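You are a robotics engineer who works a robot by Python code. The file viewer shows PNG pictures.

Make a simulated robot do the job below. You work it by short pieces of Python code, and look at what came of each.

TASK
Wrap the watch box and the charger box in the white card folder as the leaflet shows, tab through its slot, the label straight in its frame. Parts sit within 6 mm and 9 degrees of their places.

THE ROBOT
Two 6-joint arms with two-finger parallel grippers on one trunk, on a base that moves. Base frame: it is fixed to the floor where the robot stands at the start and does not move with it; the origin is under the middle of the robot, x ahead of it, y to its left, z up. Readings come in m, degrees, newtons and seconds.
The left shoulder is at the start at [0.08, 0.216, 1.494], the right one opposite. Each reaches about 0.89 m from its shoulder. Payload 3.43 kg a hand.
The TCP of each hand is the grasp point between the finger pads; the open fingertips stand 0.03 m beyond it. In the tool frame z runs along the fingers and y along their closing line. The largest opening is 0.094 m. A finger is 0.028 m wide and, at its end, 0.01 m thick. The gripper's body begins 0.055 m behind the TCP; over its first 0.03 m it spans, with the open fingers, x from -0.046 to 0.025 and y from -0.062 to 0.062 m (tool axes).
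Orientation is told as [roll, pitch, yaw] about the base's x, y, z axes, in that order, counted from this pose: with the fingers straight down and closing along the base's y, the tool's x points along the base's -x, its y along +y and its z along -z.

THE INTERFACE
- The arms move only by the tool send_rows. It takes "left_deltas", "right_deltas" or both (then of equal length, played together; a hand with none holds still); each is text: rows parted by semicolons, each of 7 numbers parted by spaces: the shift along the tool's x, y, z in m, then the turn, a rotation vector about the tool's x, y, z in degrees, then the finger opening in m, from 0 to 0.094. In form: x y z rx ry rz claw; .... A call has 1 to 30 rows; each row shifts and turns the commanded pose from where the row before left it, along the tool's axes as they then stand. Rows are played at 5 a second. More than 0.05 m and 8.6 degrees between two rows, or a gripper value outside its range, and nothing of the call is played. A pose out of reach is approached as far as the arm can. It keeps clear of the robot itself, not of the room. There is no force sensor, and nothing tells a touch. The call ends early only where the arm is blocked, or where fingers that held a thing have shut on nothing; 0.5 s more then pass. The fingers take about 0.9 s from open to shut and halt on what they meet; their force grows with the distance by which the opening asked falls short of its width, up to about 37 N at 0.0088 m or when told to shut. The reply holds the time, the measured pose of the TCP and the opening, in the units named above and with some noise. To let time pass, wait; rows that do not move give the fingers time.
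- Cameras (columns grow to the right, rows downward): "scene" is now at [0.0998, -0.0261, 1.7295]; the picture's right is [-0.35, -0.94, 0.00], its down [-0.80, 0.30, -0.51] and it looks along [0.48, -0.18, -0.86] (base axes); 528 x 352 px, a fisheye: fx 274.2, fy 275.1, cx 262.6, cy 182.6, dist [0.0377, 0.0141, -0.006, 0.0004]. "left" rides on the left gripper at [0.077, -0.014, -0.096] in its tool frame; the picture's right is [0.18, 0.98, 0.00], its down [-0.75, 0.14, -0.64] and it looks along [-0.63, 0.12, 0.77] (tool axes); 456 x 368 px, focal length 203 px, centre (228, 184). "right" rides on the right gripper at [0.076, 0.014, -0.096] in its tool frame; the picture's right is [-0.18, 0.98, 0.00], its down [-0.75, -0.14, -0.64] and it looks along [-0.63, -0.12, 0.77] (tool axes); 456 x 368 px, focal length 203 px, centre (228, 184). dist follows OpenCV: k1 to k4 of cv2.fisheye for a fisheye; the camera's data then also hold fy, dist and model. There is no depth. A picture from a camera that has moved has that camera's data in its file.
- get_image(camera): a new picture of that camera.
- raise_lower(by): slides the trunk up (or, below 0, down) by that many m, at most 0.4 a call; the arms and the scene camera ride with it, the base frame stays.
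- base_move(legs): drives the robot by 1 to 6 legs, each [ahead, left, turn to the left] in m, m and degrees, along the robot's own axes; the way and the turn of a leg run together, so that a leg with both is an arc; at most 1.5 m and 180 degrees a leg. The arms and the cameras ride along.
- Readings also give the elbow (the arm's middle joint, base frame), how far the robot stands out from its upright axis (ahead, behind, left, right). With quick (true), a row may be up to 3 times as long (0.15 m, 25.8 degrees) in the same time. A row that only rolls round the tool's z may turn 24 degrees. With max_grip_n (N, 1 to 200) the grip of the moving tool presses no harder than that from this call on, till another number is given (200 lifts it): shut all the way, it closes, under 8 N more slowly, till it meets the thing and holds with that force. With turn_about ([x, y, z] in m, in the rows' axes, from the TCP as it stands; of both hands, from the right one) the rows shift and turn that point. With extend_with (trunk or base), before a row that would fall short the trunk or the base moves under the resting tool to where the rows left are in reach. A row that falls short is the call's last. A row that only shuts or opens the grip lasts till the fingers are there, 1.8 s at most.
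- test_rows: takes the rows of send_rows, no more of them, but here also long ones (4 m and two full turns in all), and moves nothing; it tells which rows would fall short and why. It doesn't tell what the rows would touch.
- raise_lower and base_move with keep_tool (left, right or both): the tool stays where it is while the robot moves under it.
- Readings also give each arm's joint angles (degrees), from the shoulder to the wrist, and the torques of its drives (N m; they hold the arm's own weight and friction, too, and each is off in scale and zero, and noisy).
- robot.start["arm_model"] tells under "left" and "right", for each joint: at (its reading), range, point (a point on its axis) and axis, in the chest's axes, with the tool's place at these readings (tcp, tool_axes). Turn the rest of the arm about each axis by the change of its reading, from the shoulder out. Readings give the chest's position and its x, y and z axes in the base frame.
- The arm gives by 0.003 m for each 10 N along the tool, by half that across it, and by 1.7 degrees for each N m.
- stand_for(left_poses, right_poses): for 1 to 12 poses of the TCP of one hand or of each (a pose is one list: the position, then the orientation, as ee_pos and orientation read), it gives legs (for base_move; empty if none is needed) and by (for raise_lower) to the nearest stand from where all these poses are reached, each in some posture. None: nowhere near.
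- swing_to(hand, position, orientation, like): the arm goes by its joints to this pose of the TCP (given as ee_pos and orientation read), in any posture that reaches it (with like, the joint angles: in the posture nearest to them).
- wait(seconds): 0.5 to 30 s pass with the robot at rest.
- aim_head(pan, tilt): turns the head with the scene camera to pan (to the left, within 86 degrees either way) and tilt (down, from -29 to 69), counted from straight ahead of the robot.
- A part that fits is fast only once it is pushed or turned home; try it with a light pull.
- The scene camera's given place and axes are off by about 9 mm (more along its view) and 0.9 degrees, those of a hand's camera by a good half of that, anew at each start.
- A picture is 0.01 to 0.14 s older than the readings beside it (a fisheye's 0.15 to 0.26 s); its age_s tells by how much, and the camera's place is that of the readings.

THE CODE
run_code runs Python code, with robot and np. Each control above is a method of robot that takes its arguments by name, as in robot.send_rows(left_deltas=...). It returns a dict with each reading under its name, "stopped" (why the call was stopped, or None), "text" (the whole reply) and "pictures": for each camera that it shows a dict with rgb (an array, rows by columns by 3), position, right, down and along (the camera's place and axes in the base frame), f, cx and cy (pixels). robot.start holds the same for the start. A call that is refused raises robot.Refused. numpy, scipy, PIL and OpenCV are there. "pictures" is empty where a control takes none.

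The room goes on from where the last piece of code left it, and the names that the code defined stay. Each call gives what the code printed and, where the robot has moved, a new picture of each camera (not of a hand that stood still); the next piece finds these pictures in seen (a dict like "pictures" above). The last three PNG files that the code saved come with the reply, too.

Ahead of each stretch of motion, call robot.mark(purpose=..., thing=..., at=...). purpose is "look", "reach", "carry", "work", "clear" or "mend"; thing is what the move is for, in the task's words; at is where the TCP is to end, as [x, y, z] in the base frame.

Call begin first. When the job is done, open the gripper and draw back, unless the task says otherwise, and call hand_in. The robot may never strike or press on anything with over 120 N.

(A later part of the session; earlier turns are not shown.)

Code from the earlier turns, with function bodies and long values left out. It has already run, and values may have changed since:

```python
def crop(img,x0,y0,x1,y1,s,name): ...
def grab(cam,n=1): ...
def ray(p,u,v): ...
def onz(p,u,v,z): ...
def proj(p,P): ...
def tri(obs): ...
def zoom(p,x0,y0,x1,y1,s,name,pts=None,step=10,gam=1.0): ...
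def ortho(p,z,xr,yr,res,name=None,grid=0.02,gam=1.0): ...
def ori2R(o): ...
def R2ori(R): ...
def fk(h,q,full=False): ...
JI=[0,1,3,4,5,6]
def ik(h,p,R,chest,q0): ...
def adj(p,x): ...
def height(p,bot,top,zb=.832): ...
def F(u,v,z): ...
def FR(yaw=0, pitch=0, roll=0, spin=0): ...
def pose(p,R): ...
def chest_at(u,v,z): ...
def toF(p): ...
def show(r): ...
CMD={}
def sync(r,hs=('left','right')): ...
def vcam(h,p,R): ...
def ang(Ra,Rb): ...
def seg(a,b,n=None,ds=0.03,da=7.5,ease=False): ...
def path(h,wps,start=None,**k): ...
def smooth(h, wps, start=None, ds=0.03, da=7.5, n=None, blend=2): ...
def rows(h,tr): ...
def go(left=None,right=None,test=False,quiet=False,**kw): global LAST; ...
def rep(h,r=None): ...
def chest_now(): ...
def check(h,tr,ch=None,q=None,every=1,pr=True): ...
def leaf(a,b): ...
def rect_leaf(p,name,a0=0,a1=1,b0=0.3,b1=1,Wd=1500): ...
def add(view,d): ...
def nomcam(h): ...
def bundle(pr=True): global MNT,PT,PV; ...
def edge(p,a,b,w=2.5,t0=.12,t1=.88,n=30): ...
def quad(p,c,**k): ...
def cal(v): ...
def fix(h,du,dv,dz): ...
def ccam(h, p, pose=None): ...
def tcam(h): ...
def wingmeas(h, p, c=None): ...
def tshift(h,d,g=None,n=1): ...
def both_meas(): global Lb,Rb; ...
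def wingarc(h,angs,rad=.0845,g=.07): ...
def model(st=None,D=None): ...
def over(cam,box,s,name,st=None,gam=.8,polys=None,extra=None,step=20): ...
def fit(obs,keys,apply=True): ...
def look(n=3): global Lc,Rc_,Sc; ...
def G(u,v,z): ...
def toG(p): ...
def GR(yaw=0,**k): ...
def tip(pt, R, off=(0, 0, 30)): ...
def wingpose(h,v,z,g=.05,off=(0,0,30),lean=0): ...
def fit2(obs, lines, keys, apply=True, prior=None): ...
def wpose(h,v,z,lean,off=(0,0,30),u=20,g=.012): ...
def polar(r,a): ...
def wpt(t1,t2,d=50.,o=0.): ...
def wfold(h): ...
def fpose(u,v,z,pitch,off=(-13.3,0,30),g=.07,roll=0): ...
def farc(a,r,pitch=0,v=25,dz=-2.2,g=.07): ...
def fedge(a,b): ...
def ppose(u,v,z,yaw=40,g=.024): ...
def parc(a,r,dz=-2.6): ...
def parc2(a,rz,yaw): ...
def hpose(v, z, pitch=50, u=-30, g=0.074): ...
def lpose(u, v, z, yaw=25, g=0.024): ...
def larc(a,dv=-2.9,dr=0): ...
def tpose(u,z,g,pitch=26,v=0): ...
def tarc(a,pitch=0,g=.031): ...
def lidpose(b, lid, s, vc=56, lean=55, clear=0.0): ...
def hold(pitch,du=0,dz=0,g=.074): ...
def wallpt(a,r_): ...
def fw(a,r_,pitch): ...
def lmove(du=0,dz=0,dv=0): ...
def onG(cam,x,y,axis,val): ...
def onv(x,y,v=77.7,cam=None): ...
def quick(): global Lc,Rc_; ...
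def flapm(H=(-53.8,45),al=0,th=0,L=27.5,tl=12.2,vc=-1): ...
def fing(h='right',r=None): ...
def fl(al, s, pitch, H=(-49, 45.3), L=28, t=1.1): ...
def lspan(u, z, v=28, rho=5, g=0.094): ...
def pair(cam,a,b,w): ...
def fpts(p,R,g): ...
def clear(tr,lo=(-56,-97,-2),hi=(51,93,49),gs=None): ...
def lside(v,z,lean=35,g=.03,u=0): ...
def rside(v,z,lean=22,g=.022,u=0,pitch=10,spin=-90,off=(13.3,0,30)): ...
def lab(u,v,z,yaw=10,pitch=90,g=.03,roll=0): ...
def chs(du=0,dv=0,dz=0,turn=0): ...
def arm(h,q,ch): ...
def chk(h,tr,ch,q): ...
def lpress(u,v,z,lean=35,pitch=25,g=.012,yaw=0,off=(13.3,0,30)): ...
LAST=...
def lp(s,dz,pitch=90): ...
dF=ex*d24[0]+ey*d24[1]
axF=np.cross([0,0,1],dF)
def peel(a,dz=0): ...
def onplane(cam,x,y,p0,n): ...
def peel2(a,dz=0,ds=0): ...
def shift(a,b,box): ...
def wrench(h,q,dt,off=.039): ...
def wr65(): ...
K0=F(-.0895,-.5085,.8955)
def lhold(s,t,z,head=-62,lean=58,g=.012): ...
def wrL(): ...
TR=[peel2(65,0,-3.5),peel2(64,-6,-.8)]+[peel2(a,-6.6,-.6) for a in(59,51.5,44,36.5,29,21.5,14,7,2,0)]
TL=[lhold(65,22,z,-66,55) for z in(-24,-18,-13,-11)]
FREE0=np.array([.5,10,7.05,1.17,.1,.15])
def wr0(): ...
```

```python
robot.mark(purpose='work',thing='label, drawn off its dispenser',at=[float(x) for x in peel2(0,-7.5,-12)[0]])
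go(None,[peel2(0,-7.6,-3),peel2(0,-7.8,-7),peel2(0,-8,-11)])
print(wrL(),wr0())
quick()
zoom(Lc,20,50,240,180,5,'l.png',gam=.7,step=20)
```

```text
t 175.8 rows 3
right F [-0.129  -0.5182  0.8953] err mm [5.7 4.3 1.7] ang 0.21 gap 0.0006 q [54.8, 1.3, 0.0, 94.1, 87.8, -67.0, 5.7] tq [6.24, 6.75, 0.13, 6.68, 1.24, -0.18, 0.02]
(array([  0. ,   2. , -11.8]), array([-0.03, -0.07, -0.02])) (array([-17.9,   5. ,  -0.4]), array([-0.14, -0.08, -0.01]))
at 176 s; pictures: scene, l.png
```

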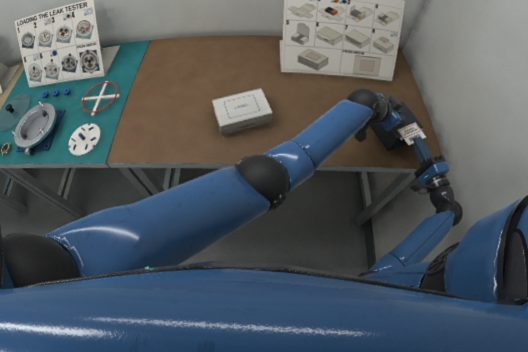

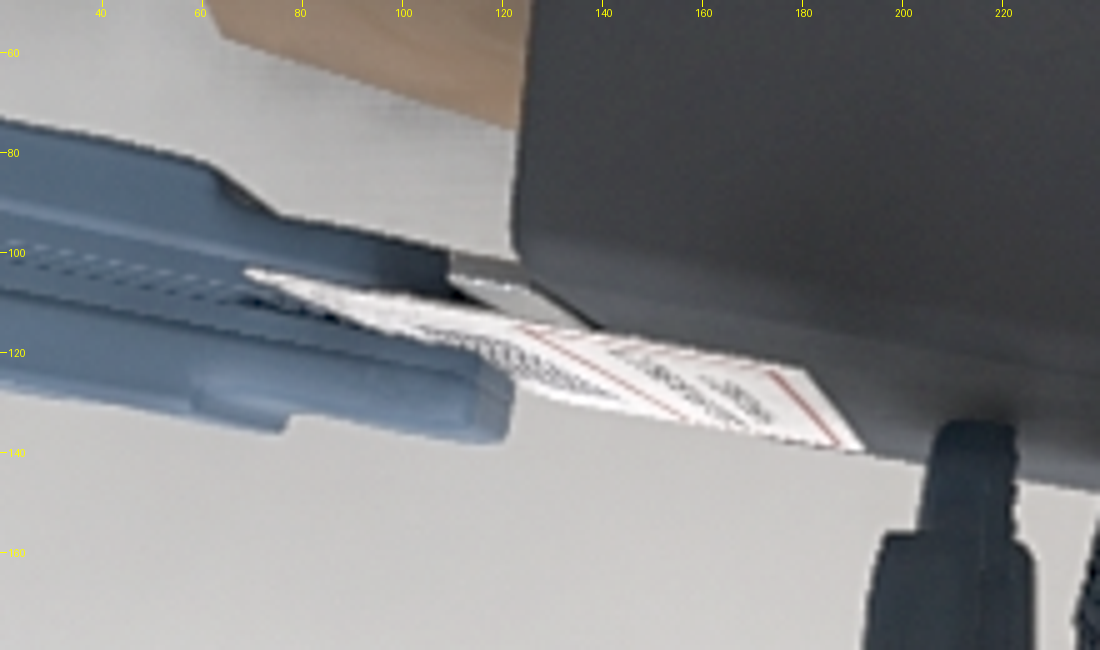

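```python
robot.mark(purpose='mend',thing='label, to grip it deeper',at=[float(x) for x in peel2(0,-7,12)[0]])
a_=peel2(0,-7,-1.5)
go(None,[peel2(0,-7.5,-5),a_,(a_[0],a_[1],.014)])
print(wrL(),wr0())
look(3)
zoom(Lc,40,70,200,160,8,'l.png',gam=.7,step=10,pts=proj(Lc,np.array([x for f in fing() for x in f])))
zoom(Rc_,170,40,270,180,7,'r.png',gam=.8,step=10)
```

```text
t 178.0 rows 3
right F [-0.1285 -0.518   0.895 ] err mm [-2.5  0.7  0.4] ang 0.49 gap 0.0143 q [54.1, 1.2, 0.0, 94.0, 87.7, -65.8, 5.6] tq [0.05, 10.0, -0.14, 6.79, 1.29, 0.05, 0.12]
(array([  0.4,  -0.3, -10.8]), array([-0.02, -0.05, -0.1 ])) (array([ 1. ,  0.1, -0.1]), array([-0.04, -0.09, -0.01]))
at 178 s; pictures: scene, right, left, l.png, r.png
```

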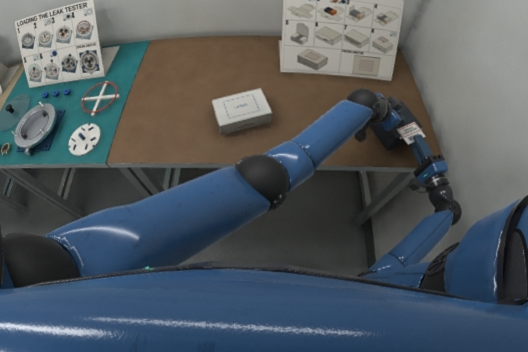

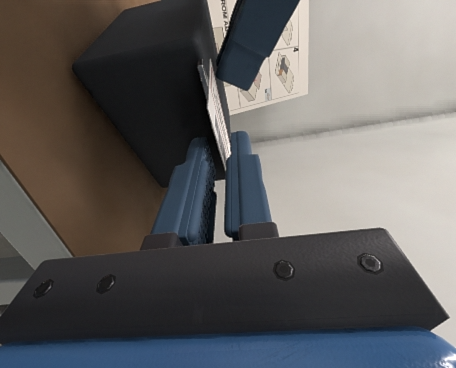

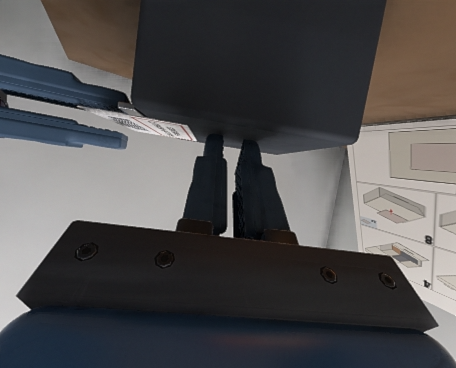

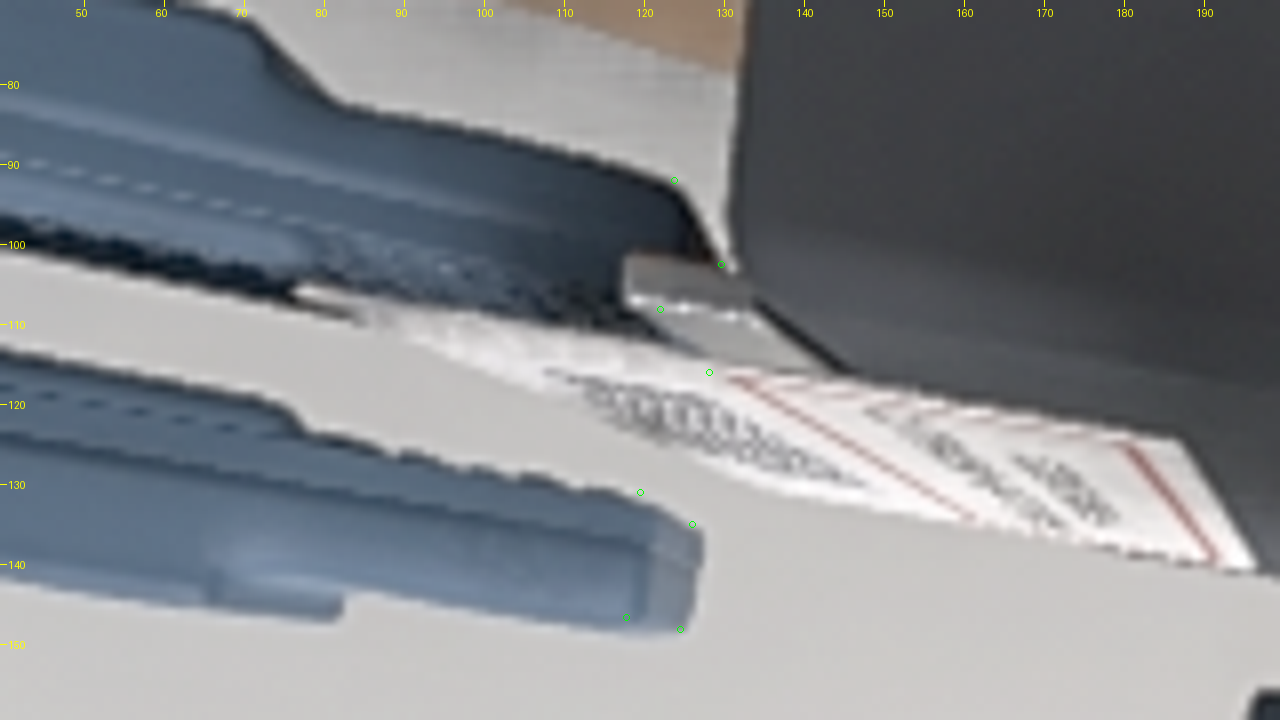

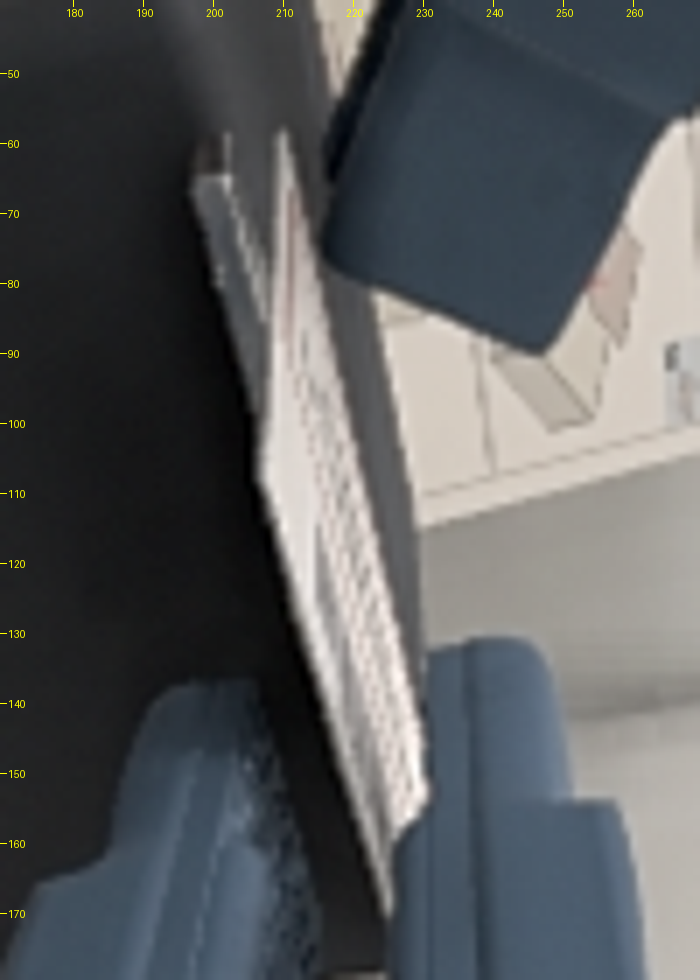

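```python
def D(X): X=X-K0;return (np.array([X@dF,X@axF,X[2]])*1000).round(1)
for nm,a,b in(('FL',(76.5,105.7),(206,107.5)),('BL',(187.3,124.3),(209.7,58)),('BR',(196.5,140.5),(228,134)),('barF',(117.7,107.3),(202,65)),('barFb',(117.5,101.3),(196.6,65.5)),('barB',(133.3,109),(202,58.5))):
    X,res=tri([(Lc,*a),(Rc_,*b)]);print(nm,D(X),res)
print([D(x) for f in fing() for x in f])
```

```text
FL [-18.   40.1   0.7] [array([0.2, 1.4]), array([-1.3,  0. ])]
BL [37.2 41.4  1. ] [array([-0.1,  2.2]), array([-1.7,  0. ])]
BR [ 39.2 -22.    1.8] [array([-0.1,  0.9]), array([-0.8,  0.1])]
barF [ 5.7 50.   0.1] [array([0.1, 2.1]), array([-1.8, -0. ])]
barFb [ 5.5 50.4 -2.6] [array([0.2, 2. ]), array([-1.7, -0.1])]
barB [12.8 50.5 -0.2] [array([0.1, 2.3]), array([-1.9, -0. ])]
[array([-13.1, -12.2,   6.8]), array([-13.1, -12.2,  16.8]), array([-7.4, 13.8, 16.7]), array([-7.4, 13.8,  6.7]), array([-13. , -12.2,  -7.5]), array([-13. , -12.3, -17.5]), array([ -7.3,  13.7, -17.6]), array([-7.3, 13.7, -7.6])]
at 178 s; pictures: none, as the robot has not moved
```

```python
def dpose(s,t,z,yaw=17,pitch=90,g=.014):
    R=FR(yaw=yaw,pitch=pitch,spin=-90);return (tip(K0+(dF*s+axF*t+np.array([0,0,z]))/1000,R),R,g)
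print(D(CMD['right'][0]+CMD['right'][1]@[0,0,.03]))
go(None,[dpose(-4,0,-.7,14),dpose(1,0,-.7,16),dpose(4,0,-.7,17)])
print([D(x) for f in fing() for x in f],wr0());print(LAST['stands out'])
quick()
zoom(Lc,40,70,200,160,8,'l.png',gam=.7,step=10,pts=proj(Lc,np.array([x for f in fing() for x in f])))
zoom(Rc_,170,40,270,180,7,'r.png',gam=.6,step=10)
```

```text
[-8.1 -0.6 -0.9]
t 178.9 rows 3
right F [-0.1159 -0.5126  0.8935] err mm [-1.4  3.  -1.3] ang 0.37 gap 0.0143 q [53.4, 4.5, 0.0, 90.2, 88.2, -70.1, 5.2] tq [0.02, 11.4, -0.02, 6.84, 1.16, 0.09, 0.14]
[array([  2.2, -10.1,   5.1]), array([  2.3, -10.1,  15.1]), array([ 5.7, 16.3, 15.1]), array([ 5.6, 16.3,  5.1]), array([  2.2, -10.1,  -9.2]), array([  2.2, -10. , -19.2]), array([  5.6,  16.4, -19.2]), array([ 5.6, 16.3, -9.2])] (array([ 1.7, -0.8,  0. ]), array([-0.01,  0.02,  0.09]))
[0.606, 0.411, 0.368, 0.575]
at 179 s; pictures: scene, right, l.png, r.png
```

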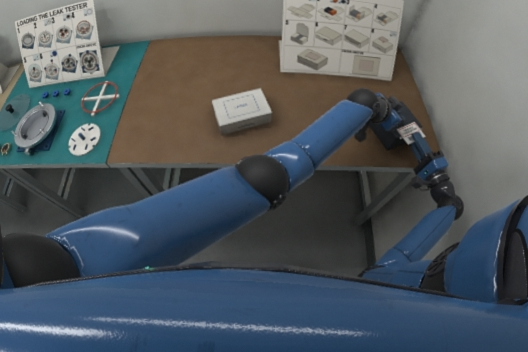

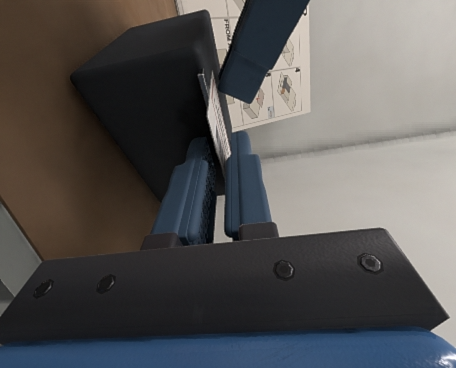

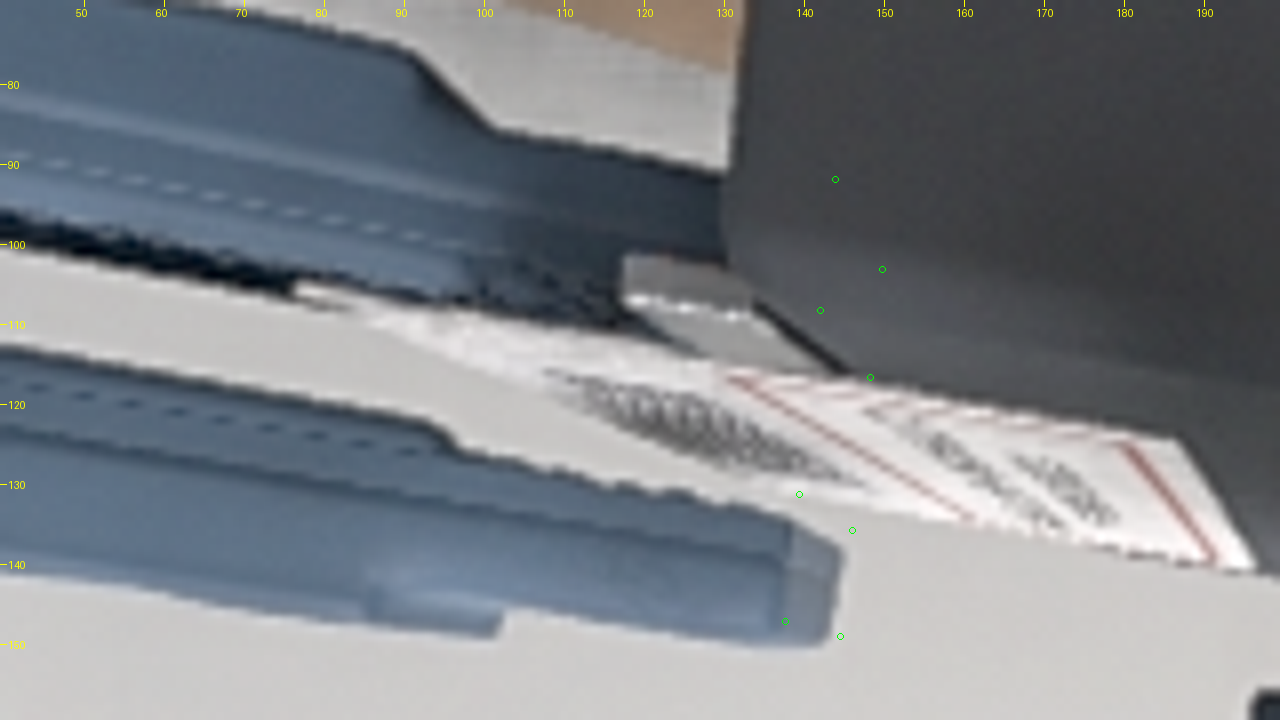

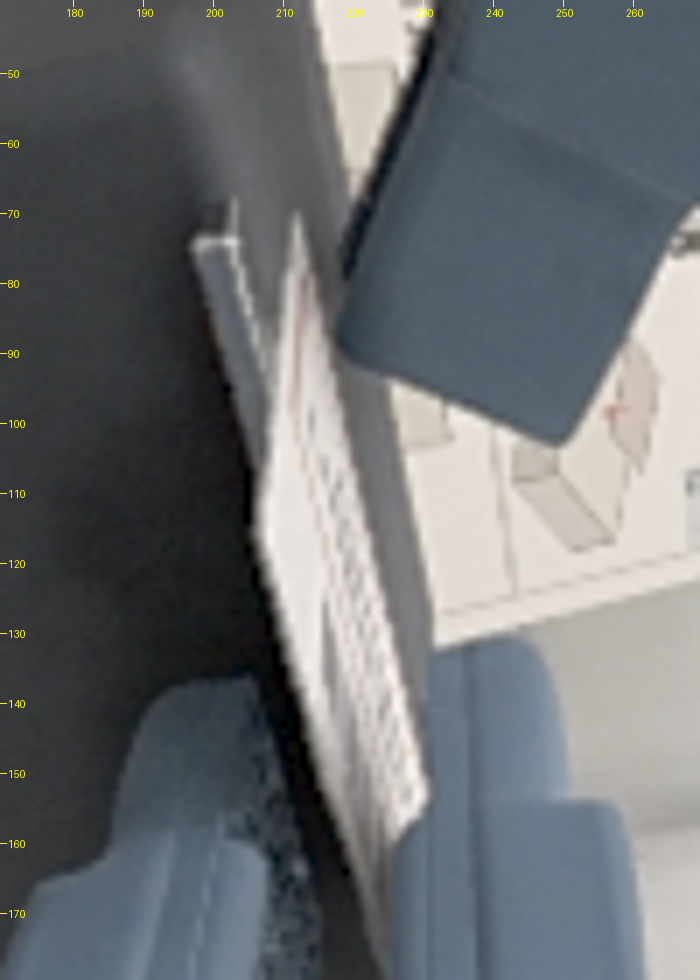

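```python
robot.mark(purpose='work',thing='label, peeled off its dispenser',at=[float(x) for x in dpose(2,0,6)[0]])
go(None,[dpose(3.2,0,.8),dpose(3.2,0,.8,g=0.0)],max_grip_n=200)
print([D(x) for f in fing() for x in f],wr0())
go(None,[dpose(3,0,2.5,pitch=89,g=0.0),dpose(2.5,0,4.5,pitch=88,g=0.0)])
print([D(x) for f in fing() for x in f],wr0())
quick()
zoom(Lc,40,70,200,160,8,'l.png',gam=.7,step=10)
zoom(Rc_,170,40,270,180,7,'r.png',gam=.6,step=10)
```

```text
t 180.2 rows 2
right F [-0.1177 -0.5149  0.8965] err mm [-2.4  1.1  0.2] ang 0.53 gap 0.0004 q [53.6, 4.4, 0.0, 90.6, 87.8, -70.3, 5.6] tq [0.64, 16.24, 0.1, 9.71, 2.88, 0.43, 0.31]
[array([ -0.3, -11.4,   1. ]), array([ -0.2, -11.4,  11. ]), array([ 3.2, 14.9, 11. ]), array([ 3.1, 15. ,  1. ]), array([ -0.3, -11.4,   0.6]), array([ -0.4, -11.4,  -9.4]), array([ 3. , 15. , -9.4]), array([ 3.1, 15. ,  0.6])] (array([ 1.1, -2. ,  7.8]), array([0.16, 0.06, 0.19]))
t 180.9 rows 2
right F [-0.1179 -0.5159  0.8974] err mm [-2.   0.4 -3.6] ang 0.61 gap 0.0004 q [53.6, 4.2, 0.0, 92.6, 84.9, -70.6, 7.9] tq [0.35, 18.94, 0.27, 12.05, 4.48, 0.71, 0.32]
[array([ -0.9, -12.2,   0.8]), array([ -0.5, -12.3,  10.8]), array([ 2.9, 14.1, 10.8]), array([ 2.5, 14.2,  0.8]), array([ -0.9, -12.2,   0.4]), array([ -1.4, -12.2,  -9.6]), array([ 2. , 14.2, -9.6]), array([ 2.5, 14.2,  0.4])] (array([ 1.6, -1.8, 14.2]), array([ 0.17, -0.04,  0.16]))
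at 181 s; pictures: scene, right, l.png, r.png
```

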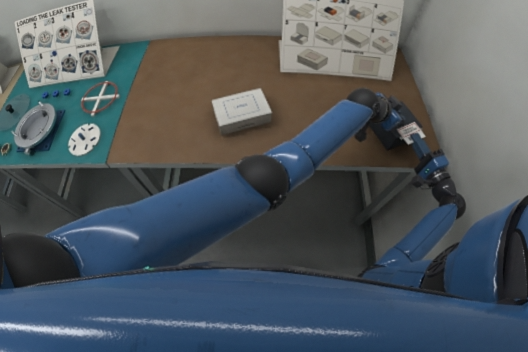

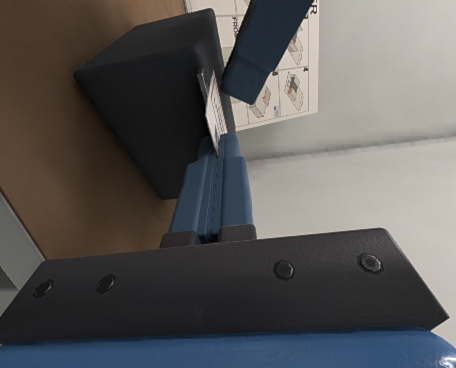

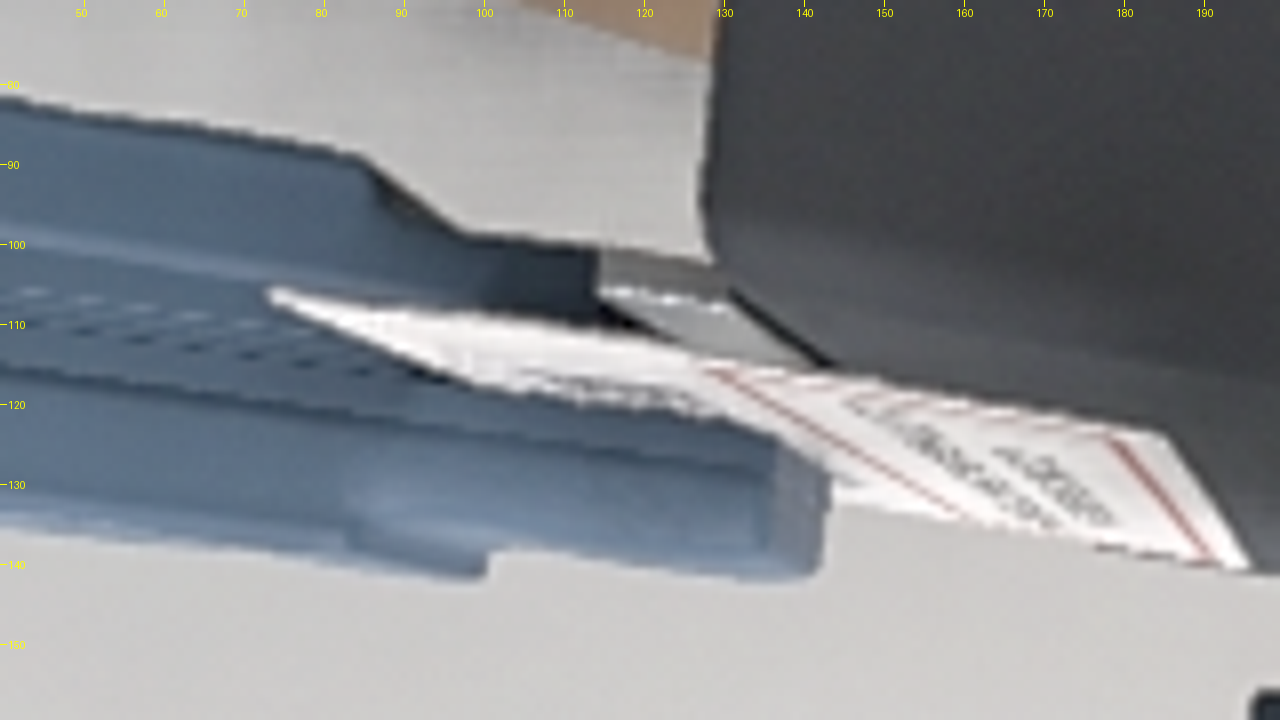

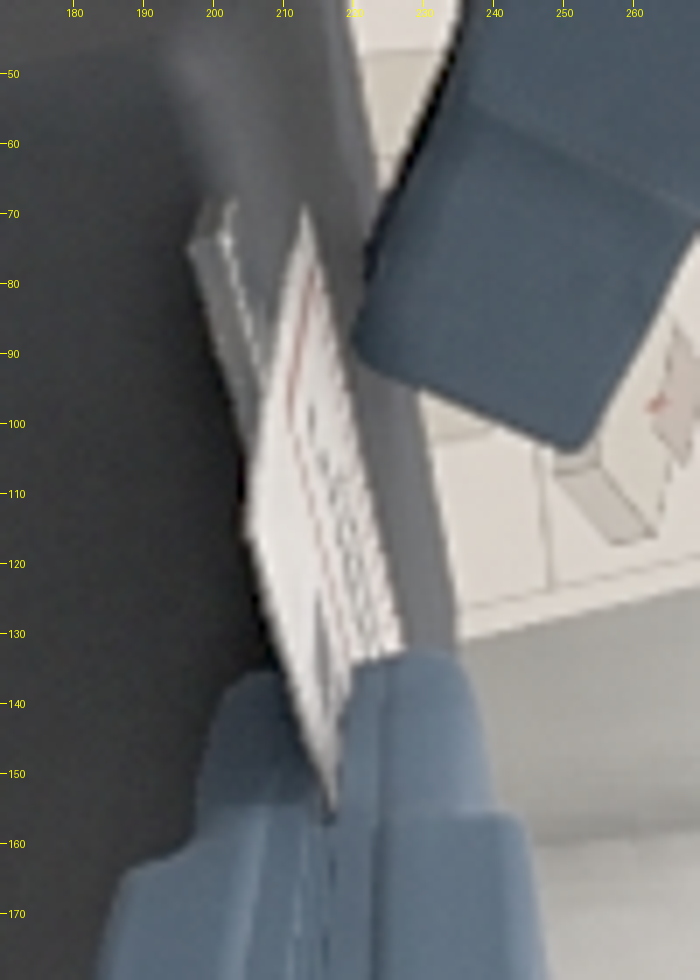

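```python
go(None,[dpose(2.5,0,0,pitch=90,g=0.0),dpose(1.5,0,-3.5,pitch=91,g=0.0),dpose(0,0,-6.5,pitch=92,g=0.0)])
print([D(x) for f in fing() for x in f],wr0())
quick()
zoom(Lc,40,70,200,160,8,'l.png',gam=.7,step=10)
```

```text
t 181.7 rows 3
right F [-0.1192 -0.5149  0.8947] err mm [-1.   2.4  6.7] ang 0.33 gap 0.0004 q [53.7, 4.7, 0.0, 88.2, 91.3, -70.3, 2.6] tq [3.49, 11.03, 0.41, 5.61, 0.82, 0.54, -0.13]
[array([ -1.7, -10.7,   0.5]), array([ -2.1, -10.7,  10.5]), array([ 1.3, 15.7, 10.6]), array([ 1.7, 15.7,  0.6]), array([ -1.7, -10.7,   0.1]), array([ -1.3, -10.7,  -9.9]), array([ 2.1, 15.6, -9.8]), array([ 1.7, 15.7,  0.2])] (array([-5.9, -2. , -2.2]), array([-0.28, -0.1 ,  0.12]))
at 182 s; pictures: scene, right, l.png
```

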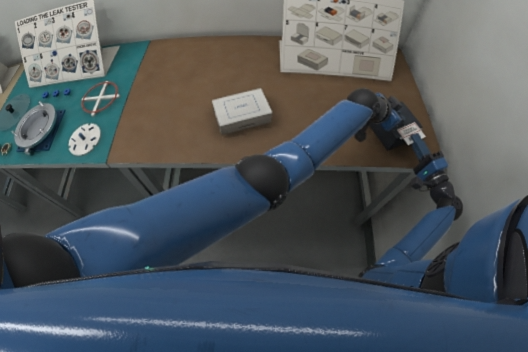

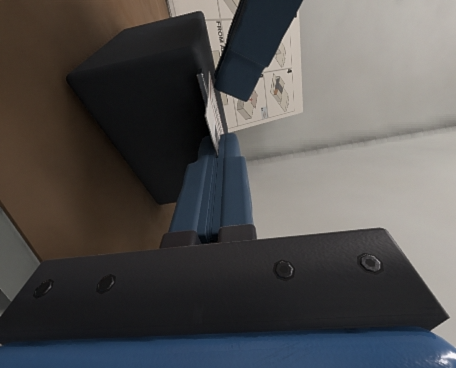

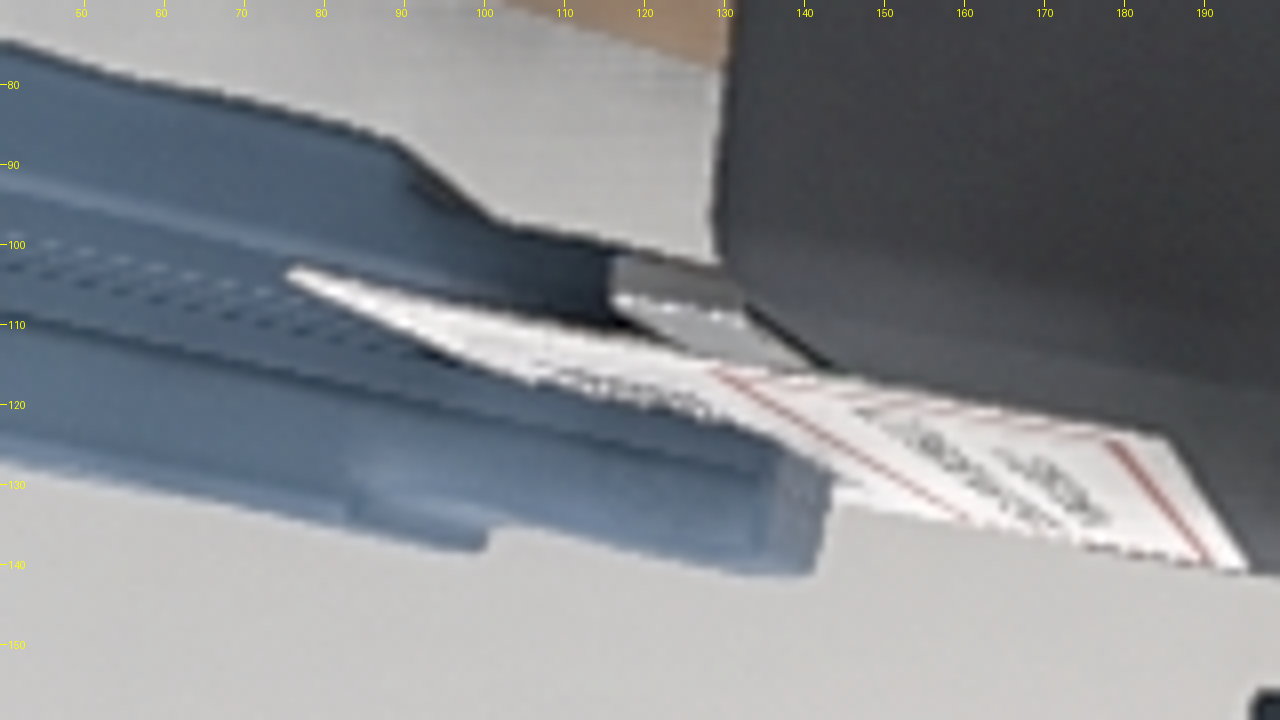

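```python
go(None,[dpose(-.5,0,-9,pitch=92.5,g=0.0),dpose(-1,0,-11.5,pitch=93,g=0.0)])
print([D(x) for f in fing() for x in f],wr0(),wrL());print(LAST['chest position'],LAST['chest axes'])
quick()
zoom(Lc,40,70,200,160,8,'l.png',gam=.7,step=10)
```

```text
t 182.4 rows 2
right F [-0.1178 -0.5165  0.8932] err mm [ 1.2  1.2 10.8] ang 0.98 gap 0.0004 q [53.7, 4.9, 0.0, 86.6, 93.6, -70.3, 0.6] tq [4.31, 5.69, 0.36, 1.7, -1.4, 0.56, -0.32]
[array([ -1.1, -12.8,  -0.1]), array([ -1.8, -12.7,   9.8]), array([ 1.5, 13.6, 10. ]), array([ 2.2, 13.6,  0. ]), array([ -1.1, -12.8,  -0.5]), array([ -0.4, -12.8, -10.5]), array([  2.9,  13.6, -10.4]), array([ 2.2, 13.6, -0.4])] (array([ -8.3,  -1.5, -12.3]), array([-0.47, -0.12,  0.06])) (array([  0.2,  -1. , -10.4]), array([-0.01, -0.07, -0.16]))
[0.0224, -0.1159, 1.2644] [[0.9744, 0.2249, 0.0009], [-0.2249, 0.9744, -0.0024], [-0.0014, 0.0022, 1.0]]
at 182 s; pictures: scene, l.png
```

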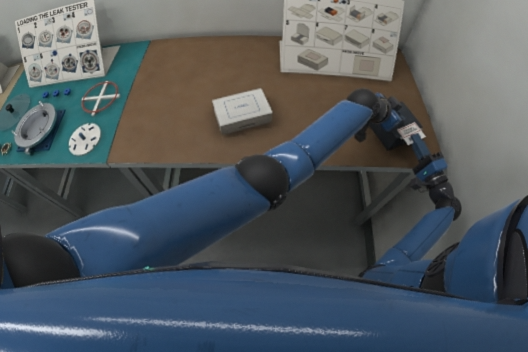

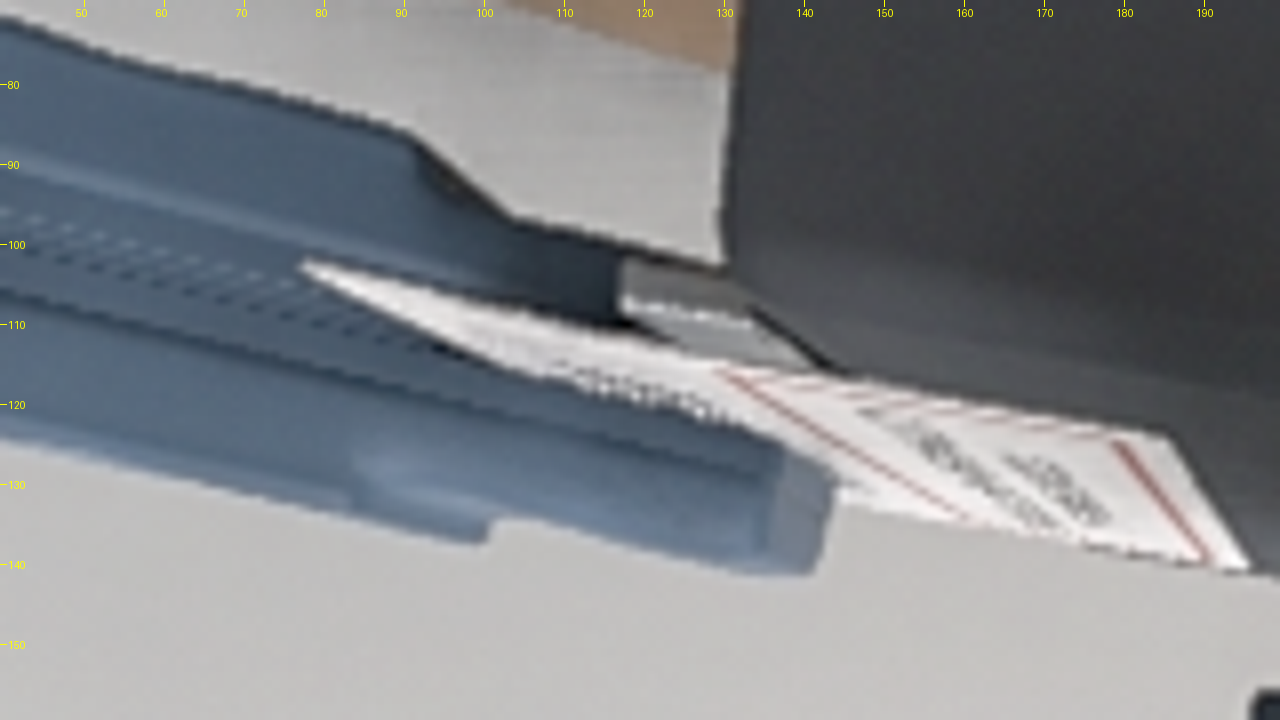

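```python
go(None,[dpose(1.5,0,-5,pitch=92,g=0.0),dpose(3,0,-2,pitch=92,g=0.0),dpose(3,0,-2,pitch=92,g=0.013)],quiet=True)
go(None,[dpose(4.5,0,2,pitch=92,g=.013),dpose(5,0,6,pitch=92,g=.013),dpose(5,0,8.5,pitch=92,g=.013)])
print([D(x) for f in fing() for x in f],wr0(),wrL())
quick()
zoom(Lc,40,70,200,160,8,'l.png',gam=.7,step=10)
zoom(Rc_,170,40,270,180,7,'r.png',gam=.6,step=10)
```

```text
t 185.3 rows 3
right F [-0.1156 -0.5145  0.8986] err mm [-2.   0.8 -4.4] ang 0.55 gap 0.0151 q [53.2, 4.5, 0.0, 90.1, 89.8, -69.9, 4.4] tq [0.59, 16.34, -0.05, 11.37, 4.03, 0.1, 0.26]
[array([  1.6, -11.8,  11.4]), array([  1.3, -11.7,  21.4]), array([ 4.7, 14.7, 21.4]), array([ 4.9, 14.6, 11.4]), array([  2. , -11.8,  -3.7]), array([  2.2, -11.9, -13.7]), array([  5.6,  14.5, -13.7]), array([ 5.3, 14.6, -3.7])] (array([-0.7,  0.4, 12. ]), array([ 0.1 , -0.05,  0.1 ])) (array([ -0.1,   1.7, -11.1]), array([ 0.  , -0.07, -0.04]))
at 185 s; pictures: scene, right, l.png, r.png
```

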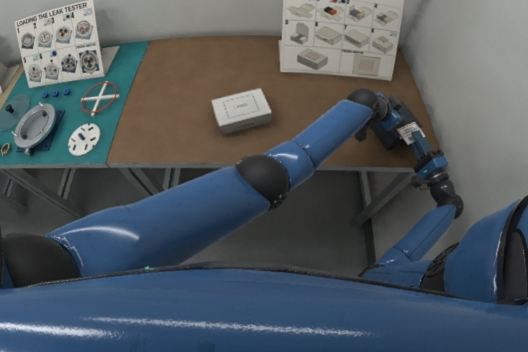

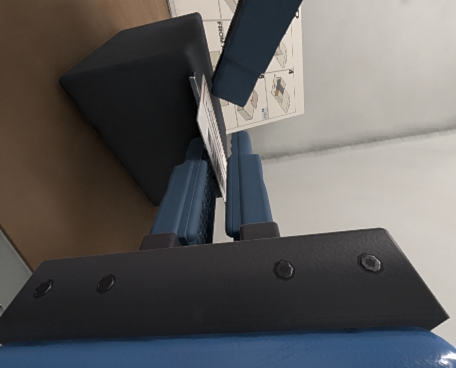

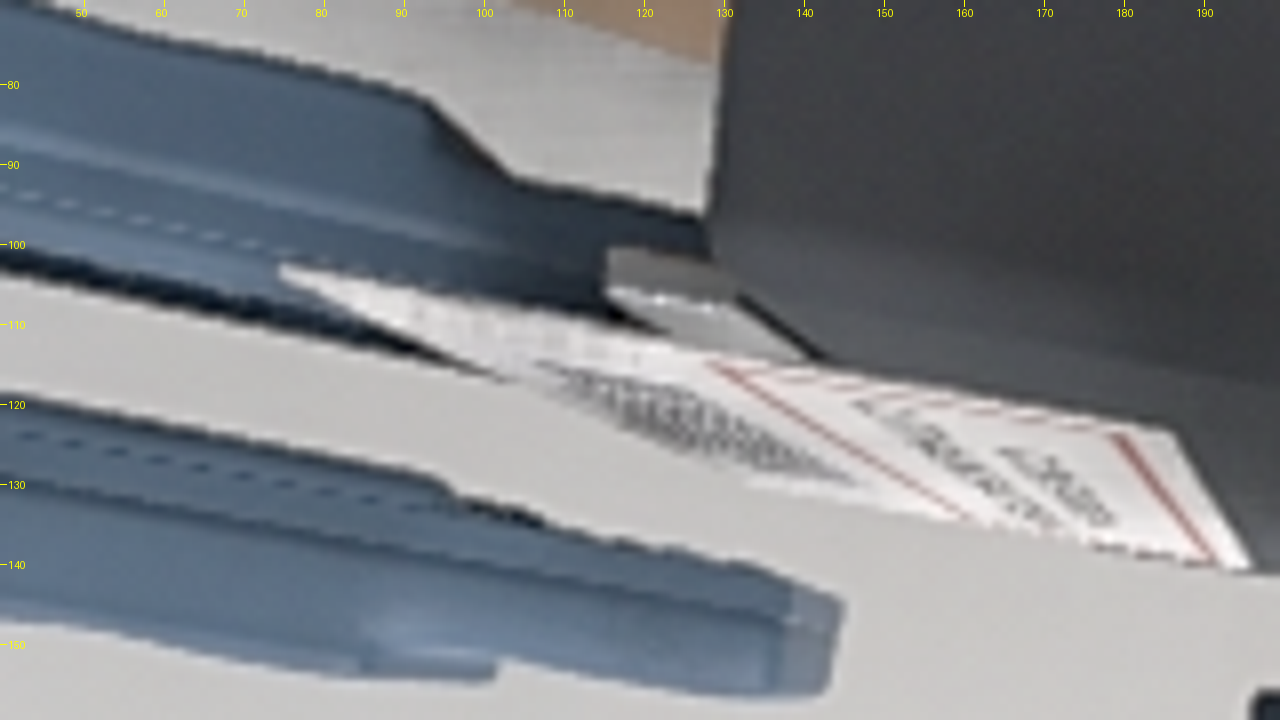

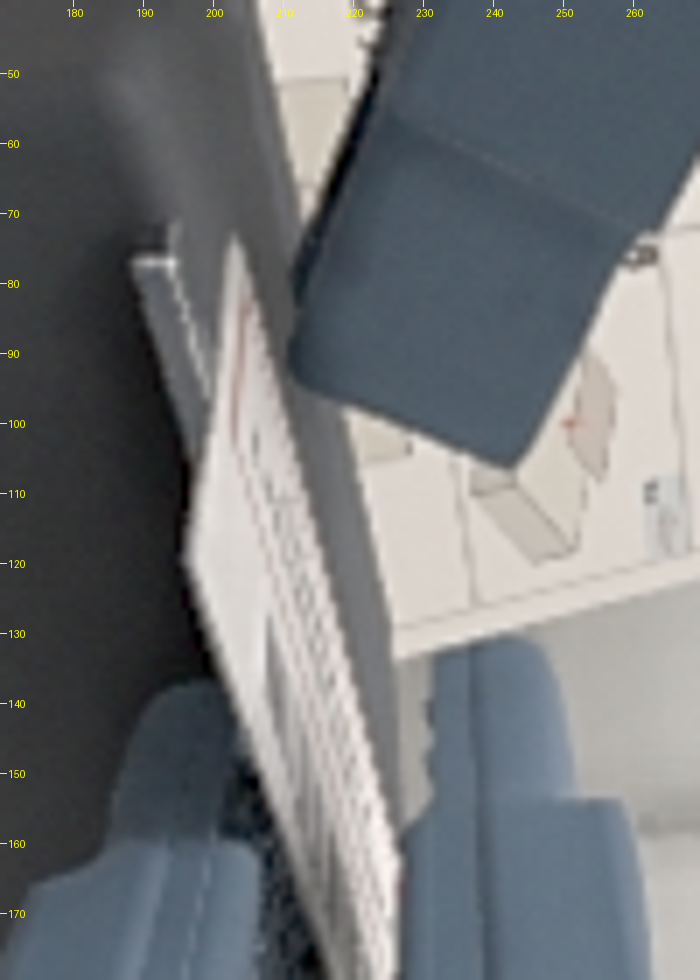

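```python
go(None,[dpose(4.5,0,4,pitch=92,g=.013),dpose(2.8,0,4,pitch=92,g=.013),dpose(2.8,0,7,pitch=92,g=.013),dpose(3.2,0,9.5,pitch=92,g=.013)])
print([D(x) for f in fing() for x in f],wr0(),wrL())
quick()
zoom(Lc,40,70,200,160,8,'l.png',gam=.7,step=10)
zoom(Rc_,170,40,270,180,7,'r.png',gam=.6,step=10)
```

```text
t 186.5 rows 4
right F [-0.1173 -0.516   0.9007] err mm [-2.1 -0.1 -3.3] ang 0.4 gap 0.0144 q [53.6, 4.5, 0.0, 90.4, 90.0, -70.2, 4.6] tq [0.36, 14.51, 0.16, 9.47, 2.87, 0.03, 0.25]
[array([ -0.6, -12.5,  13.3]), array([ -0.9, -12.5,  23.3]), array([ 2.4, 13.9, 23.3]), array([ 2.7, 13.9, 13.3]), array([ -0.2, -12.5,  -1.1]), array([  0.1, -12.6, -11.1]), array([  3.5,  13.8, -11.1]), array([ 3.2, 13.8, -1.1])] (array([0.1, 0.1, 7.2]), array([ 0.09, -0.01,  0.12])) (array([  0.6,  -2.2, -12.8]), array([-0.04, -0.06, -0.2 ]))
at 187 s; pictures: scene, l.png, r.png
```

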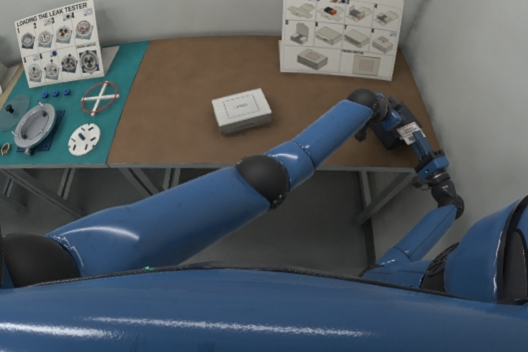

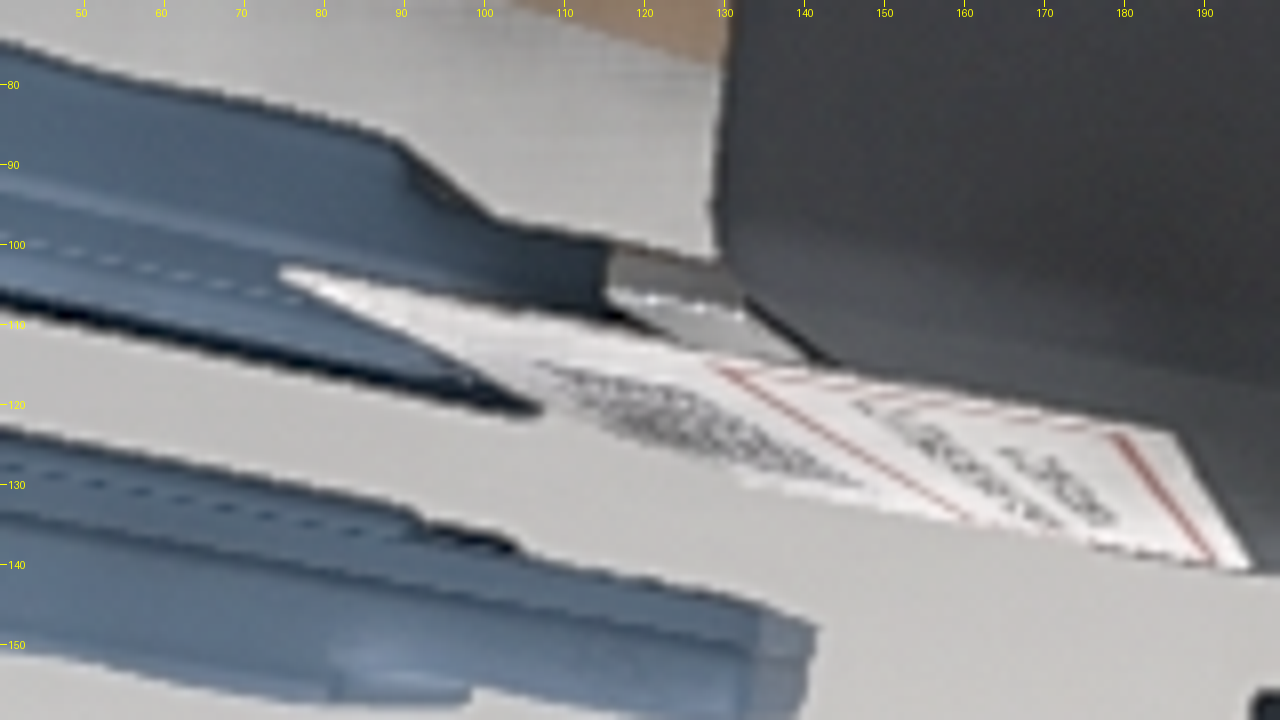

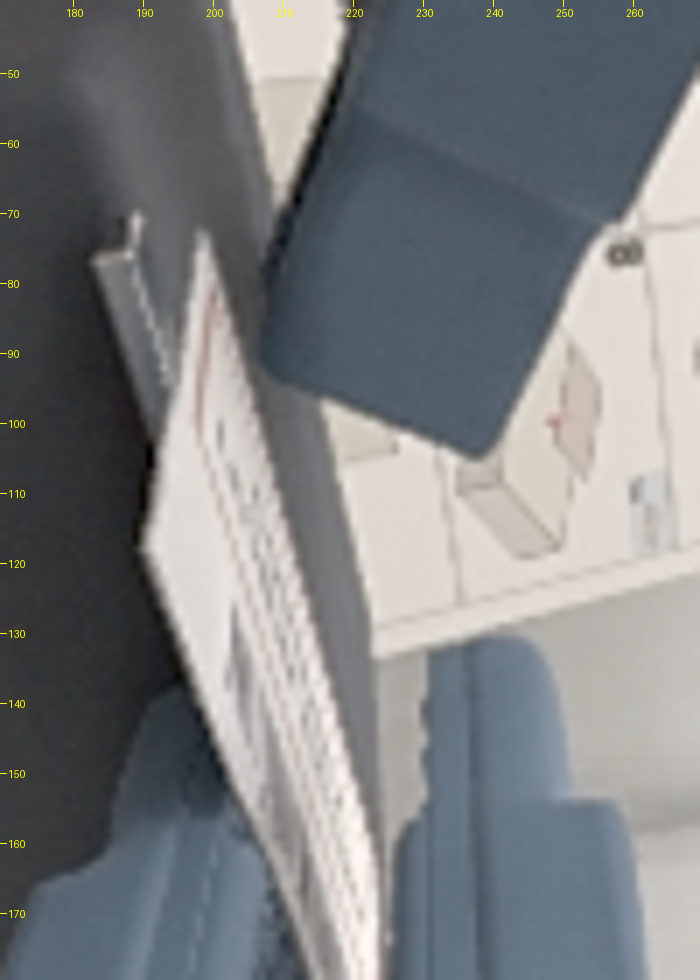

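```python
robot.mark(purpose='work',thing='label, drawn off its dispenser',at=[float(x) for x in dpose(-20,0,-1.5)[0]])
go([lhold(65,22,z,-66,55) for z in(-15,-20,-23)],[dpose(2,0,3,pitch=91,g=.013),dpose(1,0,-1.5,pitch=90,g=.013),dpose(1,0,-1.5,pitch=90,g=0.0)],quiet=True)
go(None,[dpose(1,0,-1.5,pitch=90,g=0.0)]*3)
print(wr0(),wrL())
if LAST['right_finger_gap']<.002:
    go([lhold(s,22,-23,-66,55) for s in(64,63,62,61)],[dpose(s,-.3,-1.5,g=0.0) for s in(-3,-7.5,-12,-16)])
    print([D(x) for f in fing() for x in f],wr0(),wrL())
quick()
zoom(Lc,20,50,240,180,5,'l.png',gam=.7,step=20)
```

```text
t 188.8 rows 3
right F [-0.1223 -0.515   0.895 ] err mm [-5.   1.9  1. ] ang 0.38 gap 0.0003 q [53.9, 4.5, 0.0, 89.8, 88.6, -70.6, 4.7] tq [0.39, 11.76, 0.45, 6.85, 1.12, 0.74, 0.13]
(array([ 2.8, -3.3, -0.1]), array([-0.02, -0.02,  0.04])) (array([  0.7,  -1.4, -26.5]), array([-0.06, -0.12, -0.18]))
t 189.8 rows 4
left F [-0.0444 -0.4443  0.9229] err mm [ 5.2  3.8 22.3] ang 2.64 gap 0.0114 q [-47.2, 51.7, 0.0, 38.3, 26.3, -37.0, -32.1] tq [-0.41, 1.46, -0.25, -5.23, -1.27, -3.58, 0.05]
right F [-0.1223 -0.5152  0.895 ] err mm [10.4  8.9  1. ] ang 0.33 gap 0.0003 q [54.7, 4.5, 0.0, 89.8, 88.9, -71.5, 4.6] tq [12.91, 8.42, 0.61, 4.98, 0.58, 0.54, -0.02]
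[array([-4.5, -9.7, -0.2]), array([-4.6, -9.7,  9.8]), array([-1.3, 16.7,  9.8]), array([-1.2, 16.7, -0.2]), array([-4.5, -9.7, -0.5]), array([ -4.5,  -9.7, -10.5]), array([ -1.2,  16.7, -10.5]), array([-1.2, 16.7, -0.5])] (array([-31.2,   0.6,  -3. ]), array([-0.17, -0.08,  0.2 ])) (array([ -0.1,  -3.6, -29.2]), array([ 0.01, -0.05, -0.05]))
at 190 s; pictures: scene, right, l.png
```

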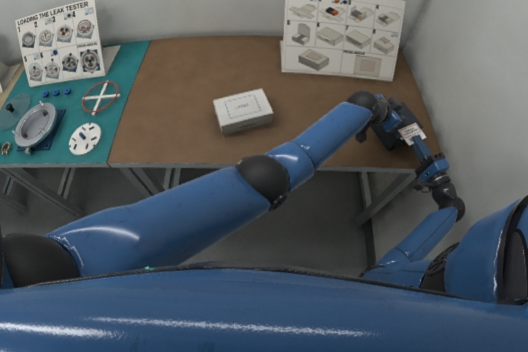

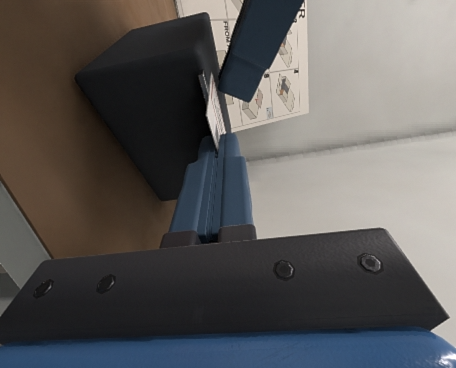

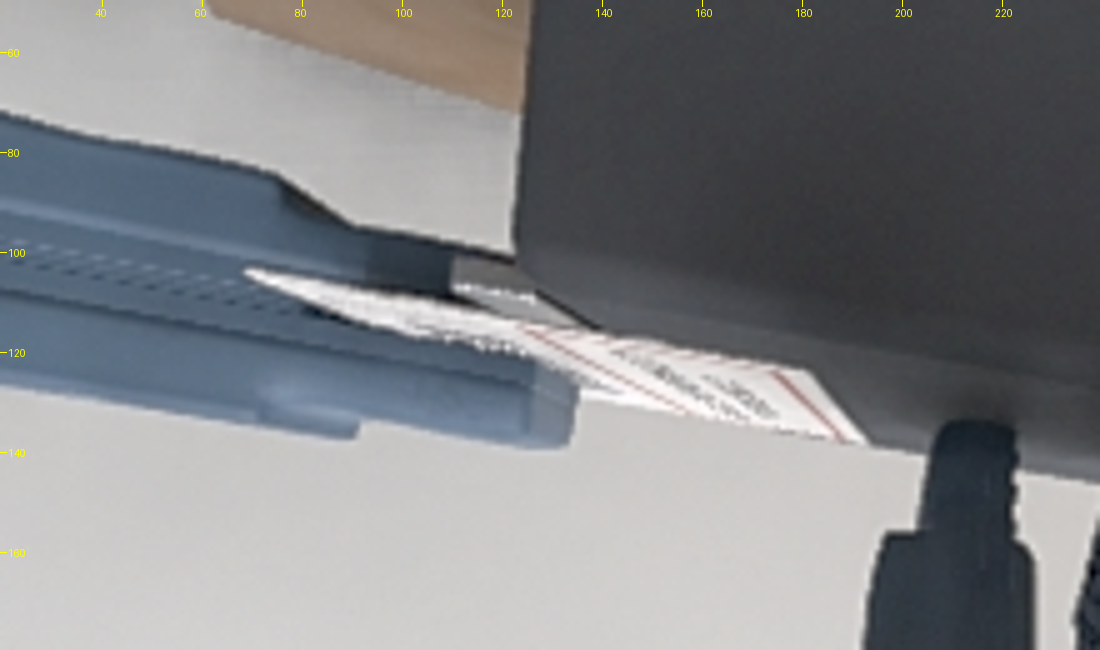

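```python
go([lhold(62,22,z,-66,55) for z in(-14,-5,3,8,8)],[dpose(s,-.3,z,g=0.0) for s,z in((-15,-1),(-17,0),(-22,1),(-28,2),(-32,2.5))])
print([D(x) for f in fing() for x in f],wr0(),wrL())
quick()
zoom(Lc,0,40,240,180,5,'l.png',gam=.7,step=20)
```

```text
t 191.8 rows 5
left F [-0.0492 -0.4459  0.9349] err mm [-0.5  1.8  3.3] ang 0.12 gap 0.0115 q [-47.5, 50.7, 0.0, 44.0, 22.3, -43.3, -27.6] tq [0.43, 23.82, -0.07, 8.54, 0.51, 0.94, 0.1]
right F [-0.1399 -0.5272  0.8949] err mm [ 7.4  3.4 -3.1] ang 0.48 gap 0.0003 q [57.8, 4.3, 0.0, 90.8, 88.6, -75.2, 5.2] tq [7.57, 11.4, 0.36, 7.41, 1.63, 0.93, 0.16]
[array([-25.3, -13.2,  -0.6]), array([-25.3, -13.2,   9.4]), array([-22.2,  13.2,   9.4]), array([-22.3,  13.2,  -0.6]), array([-25.3, -13.2,  -0.9]), array([-25.4, -13.2, -10.9]), array([-22.3,  13.2, -10.9]), array([-22.3,  13.2,  -0.9])] (array([-16.1,  -1.8,   2. ]), array([ 0.01, -0.05,  0.07])) (array([ 0.3, -0.9, -0.9]), array([-0.01,  0.04, -0.08]))
at 192 s; pictures: scene, right, left, l.png
```

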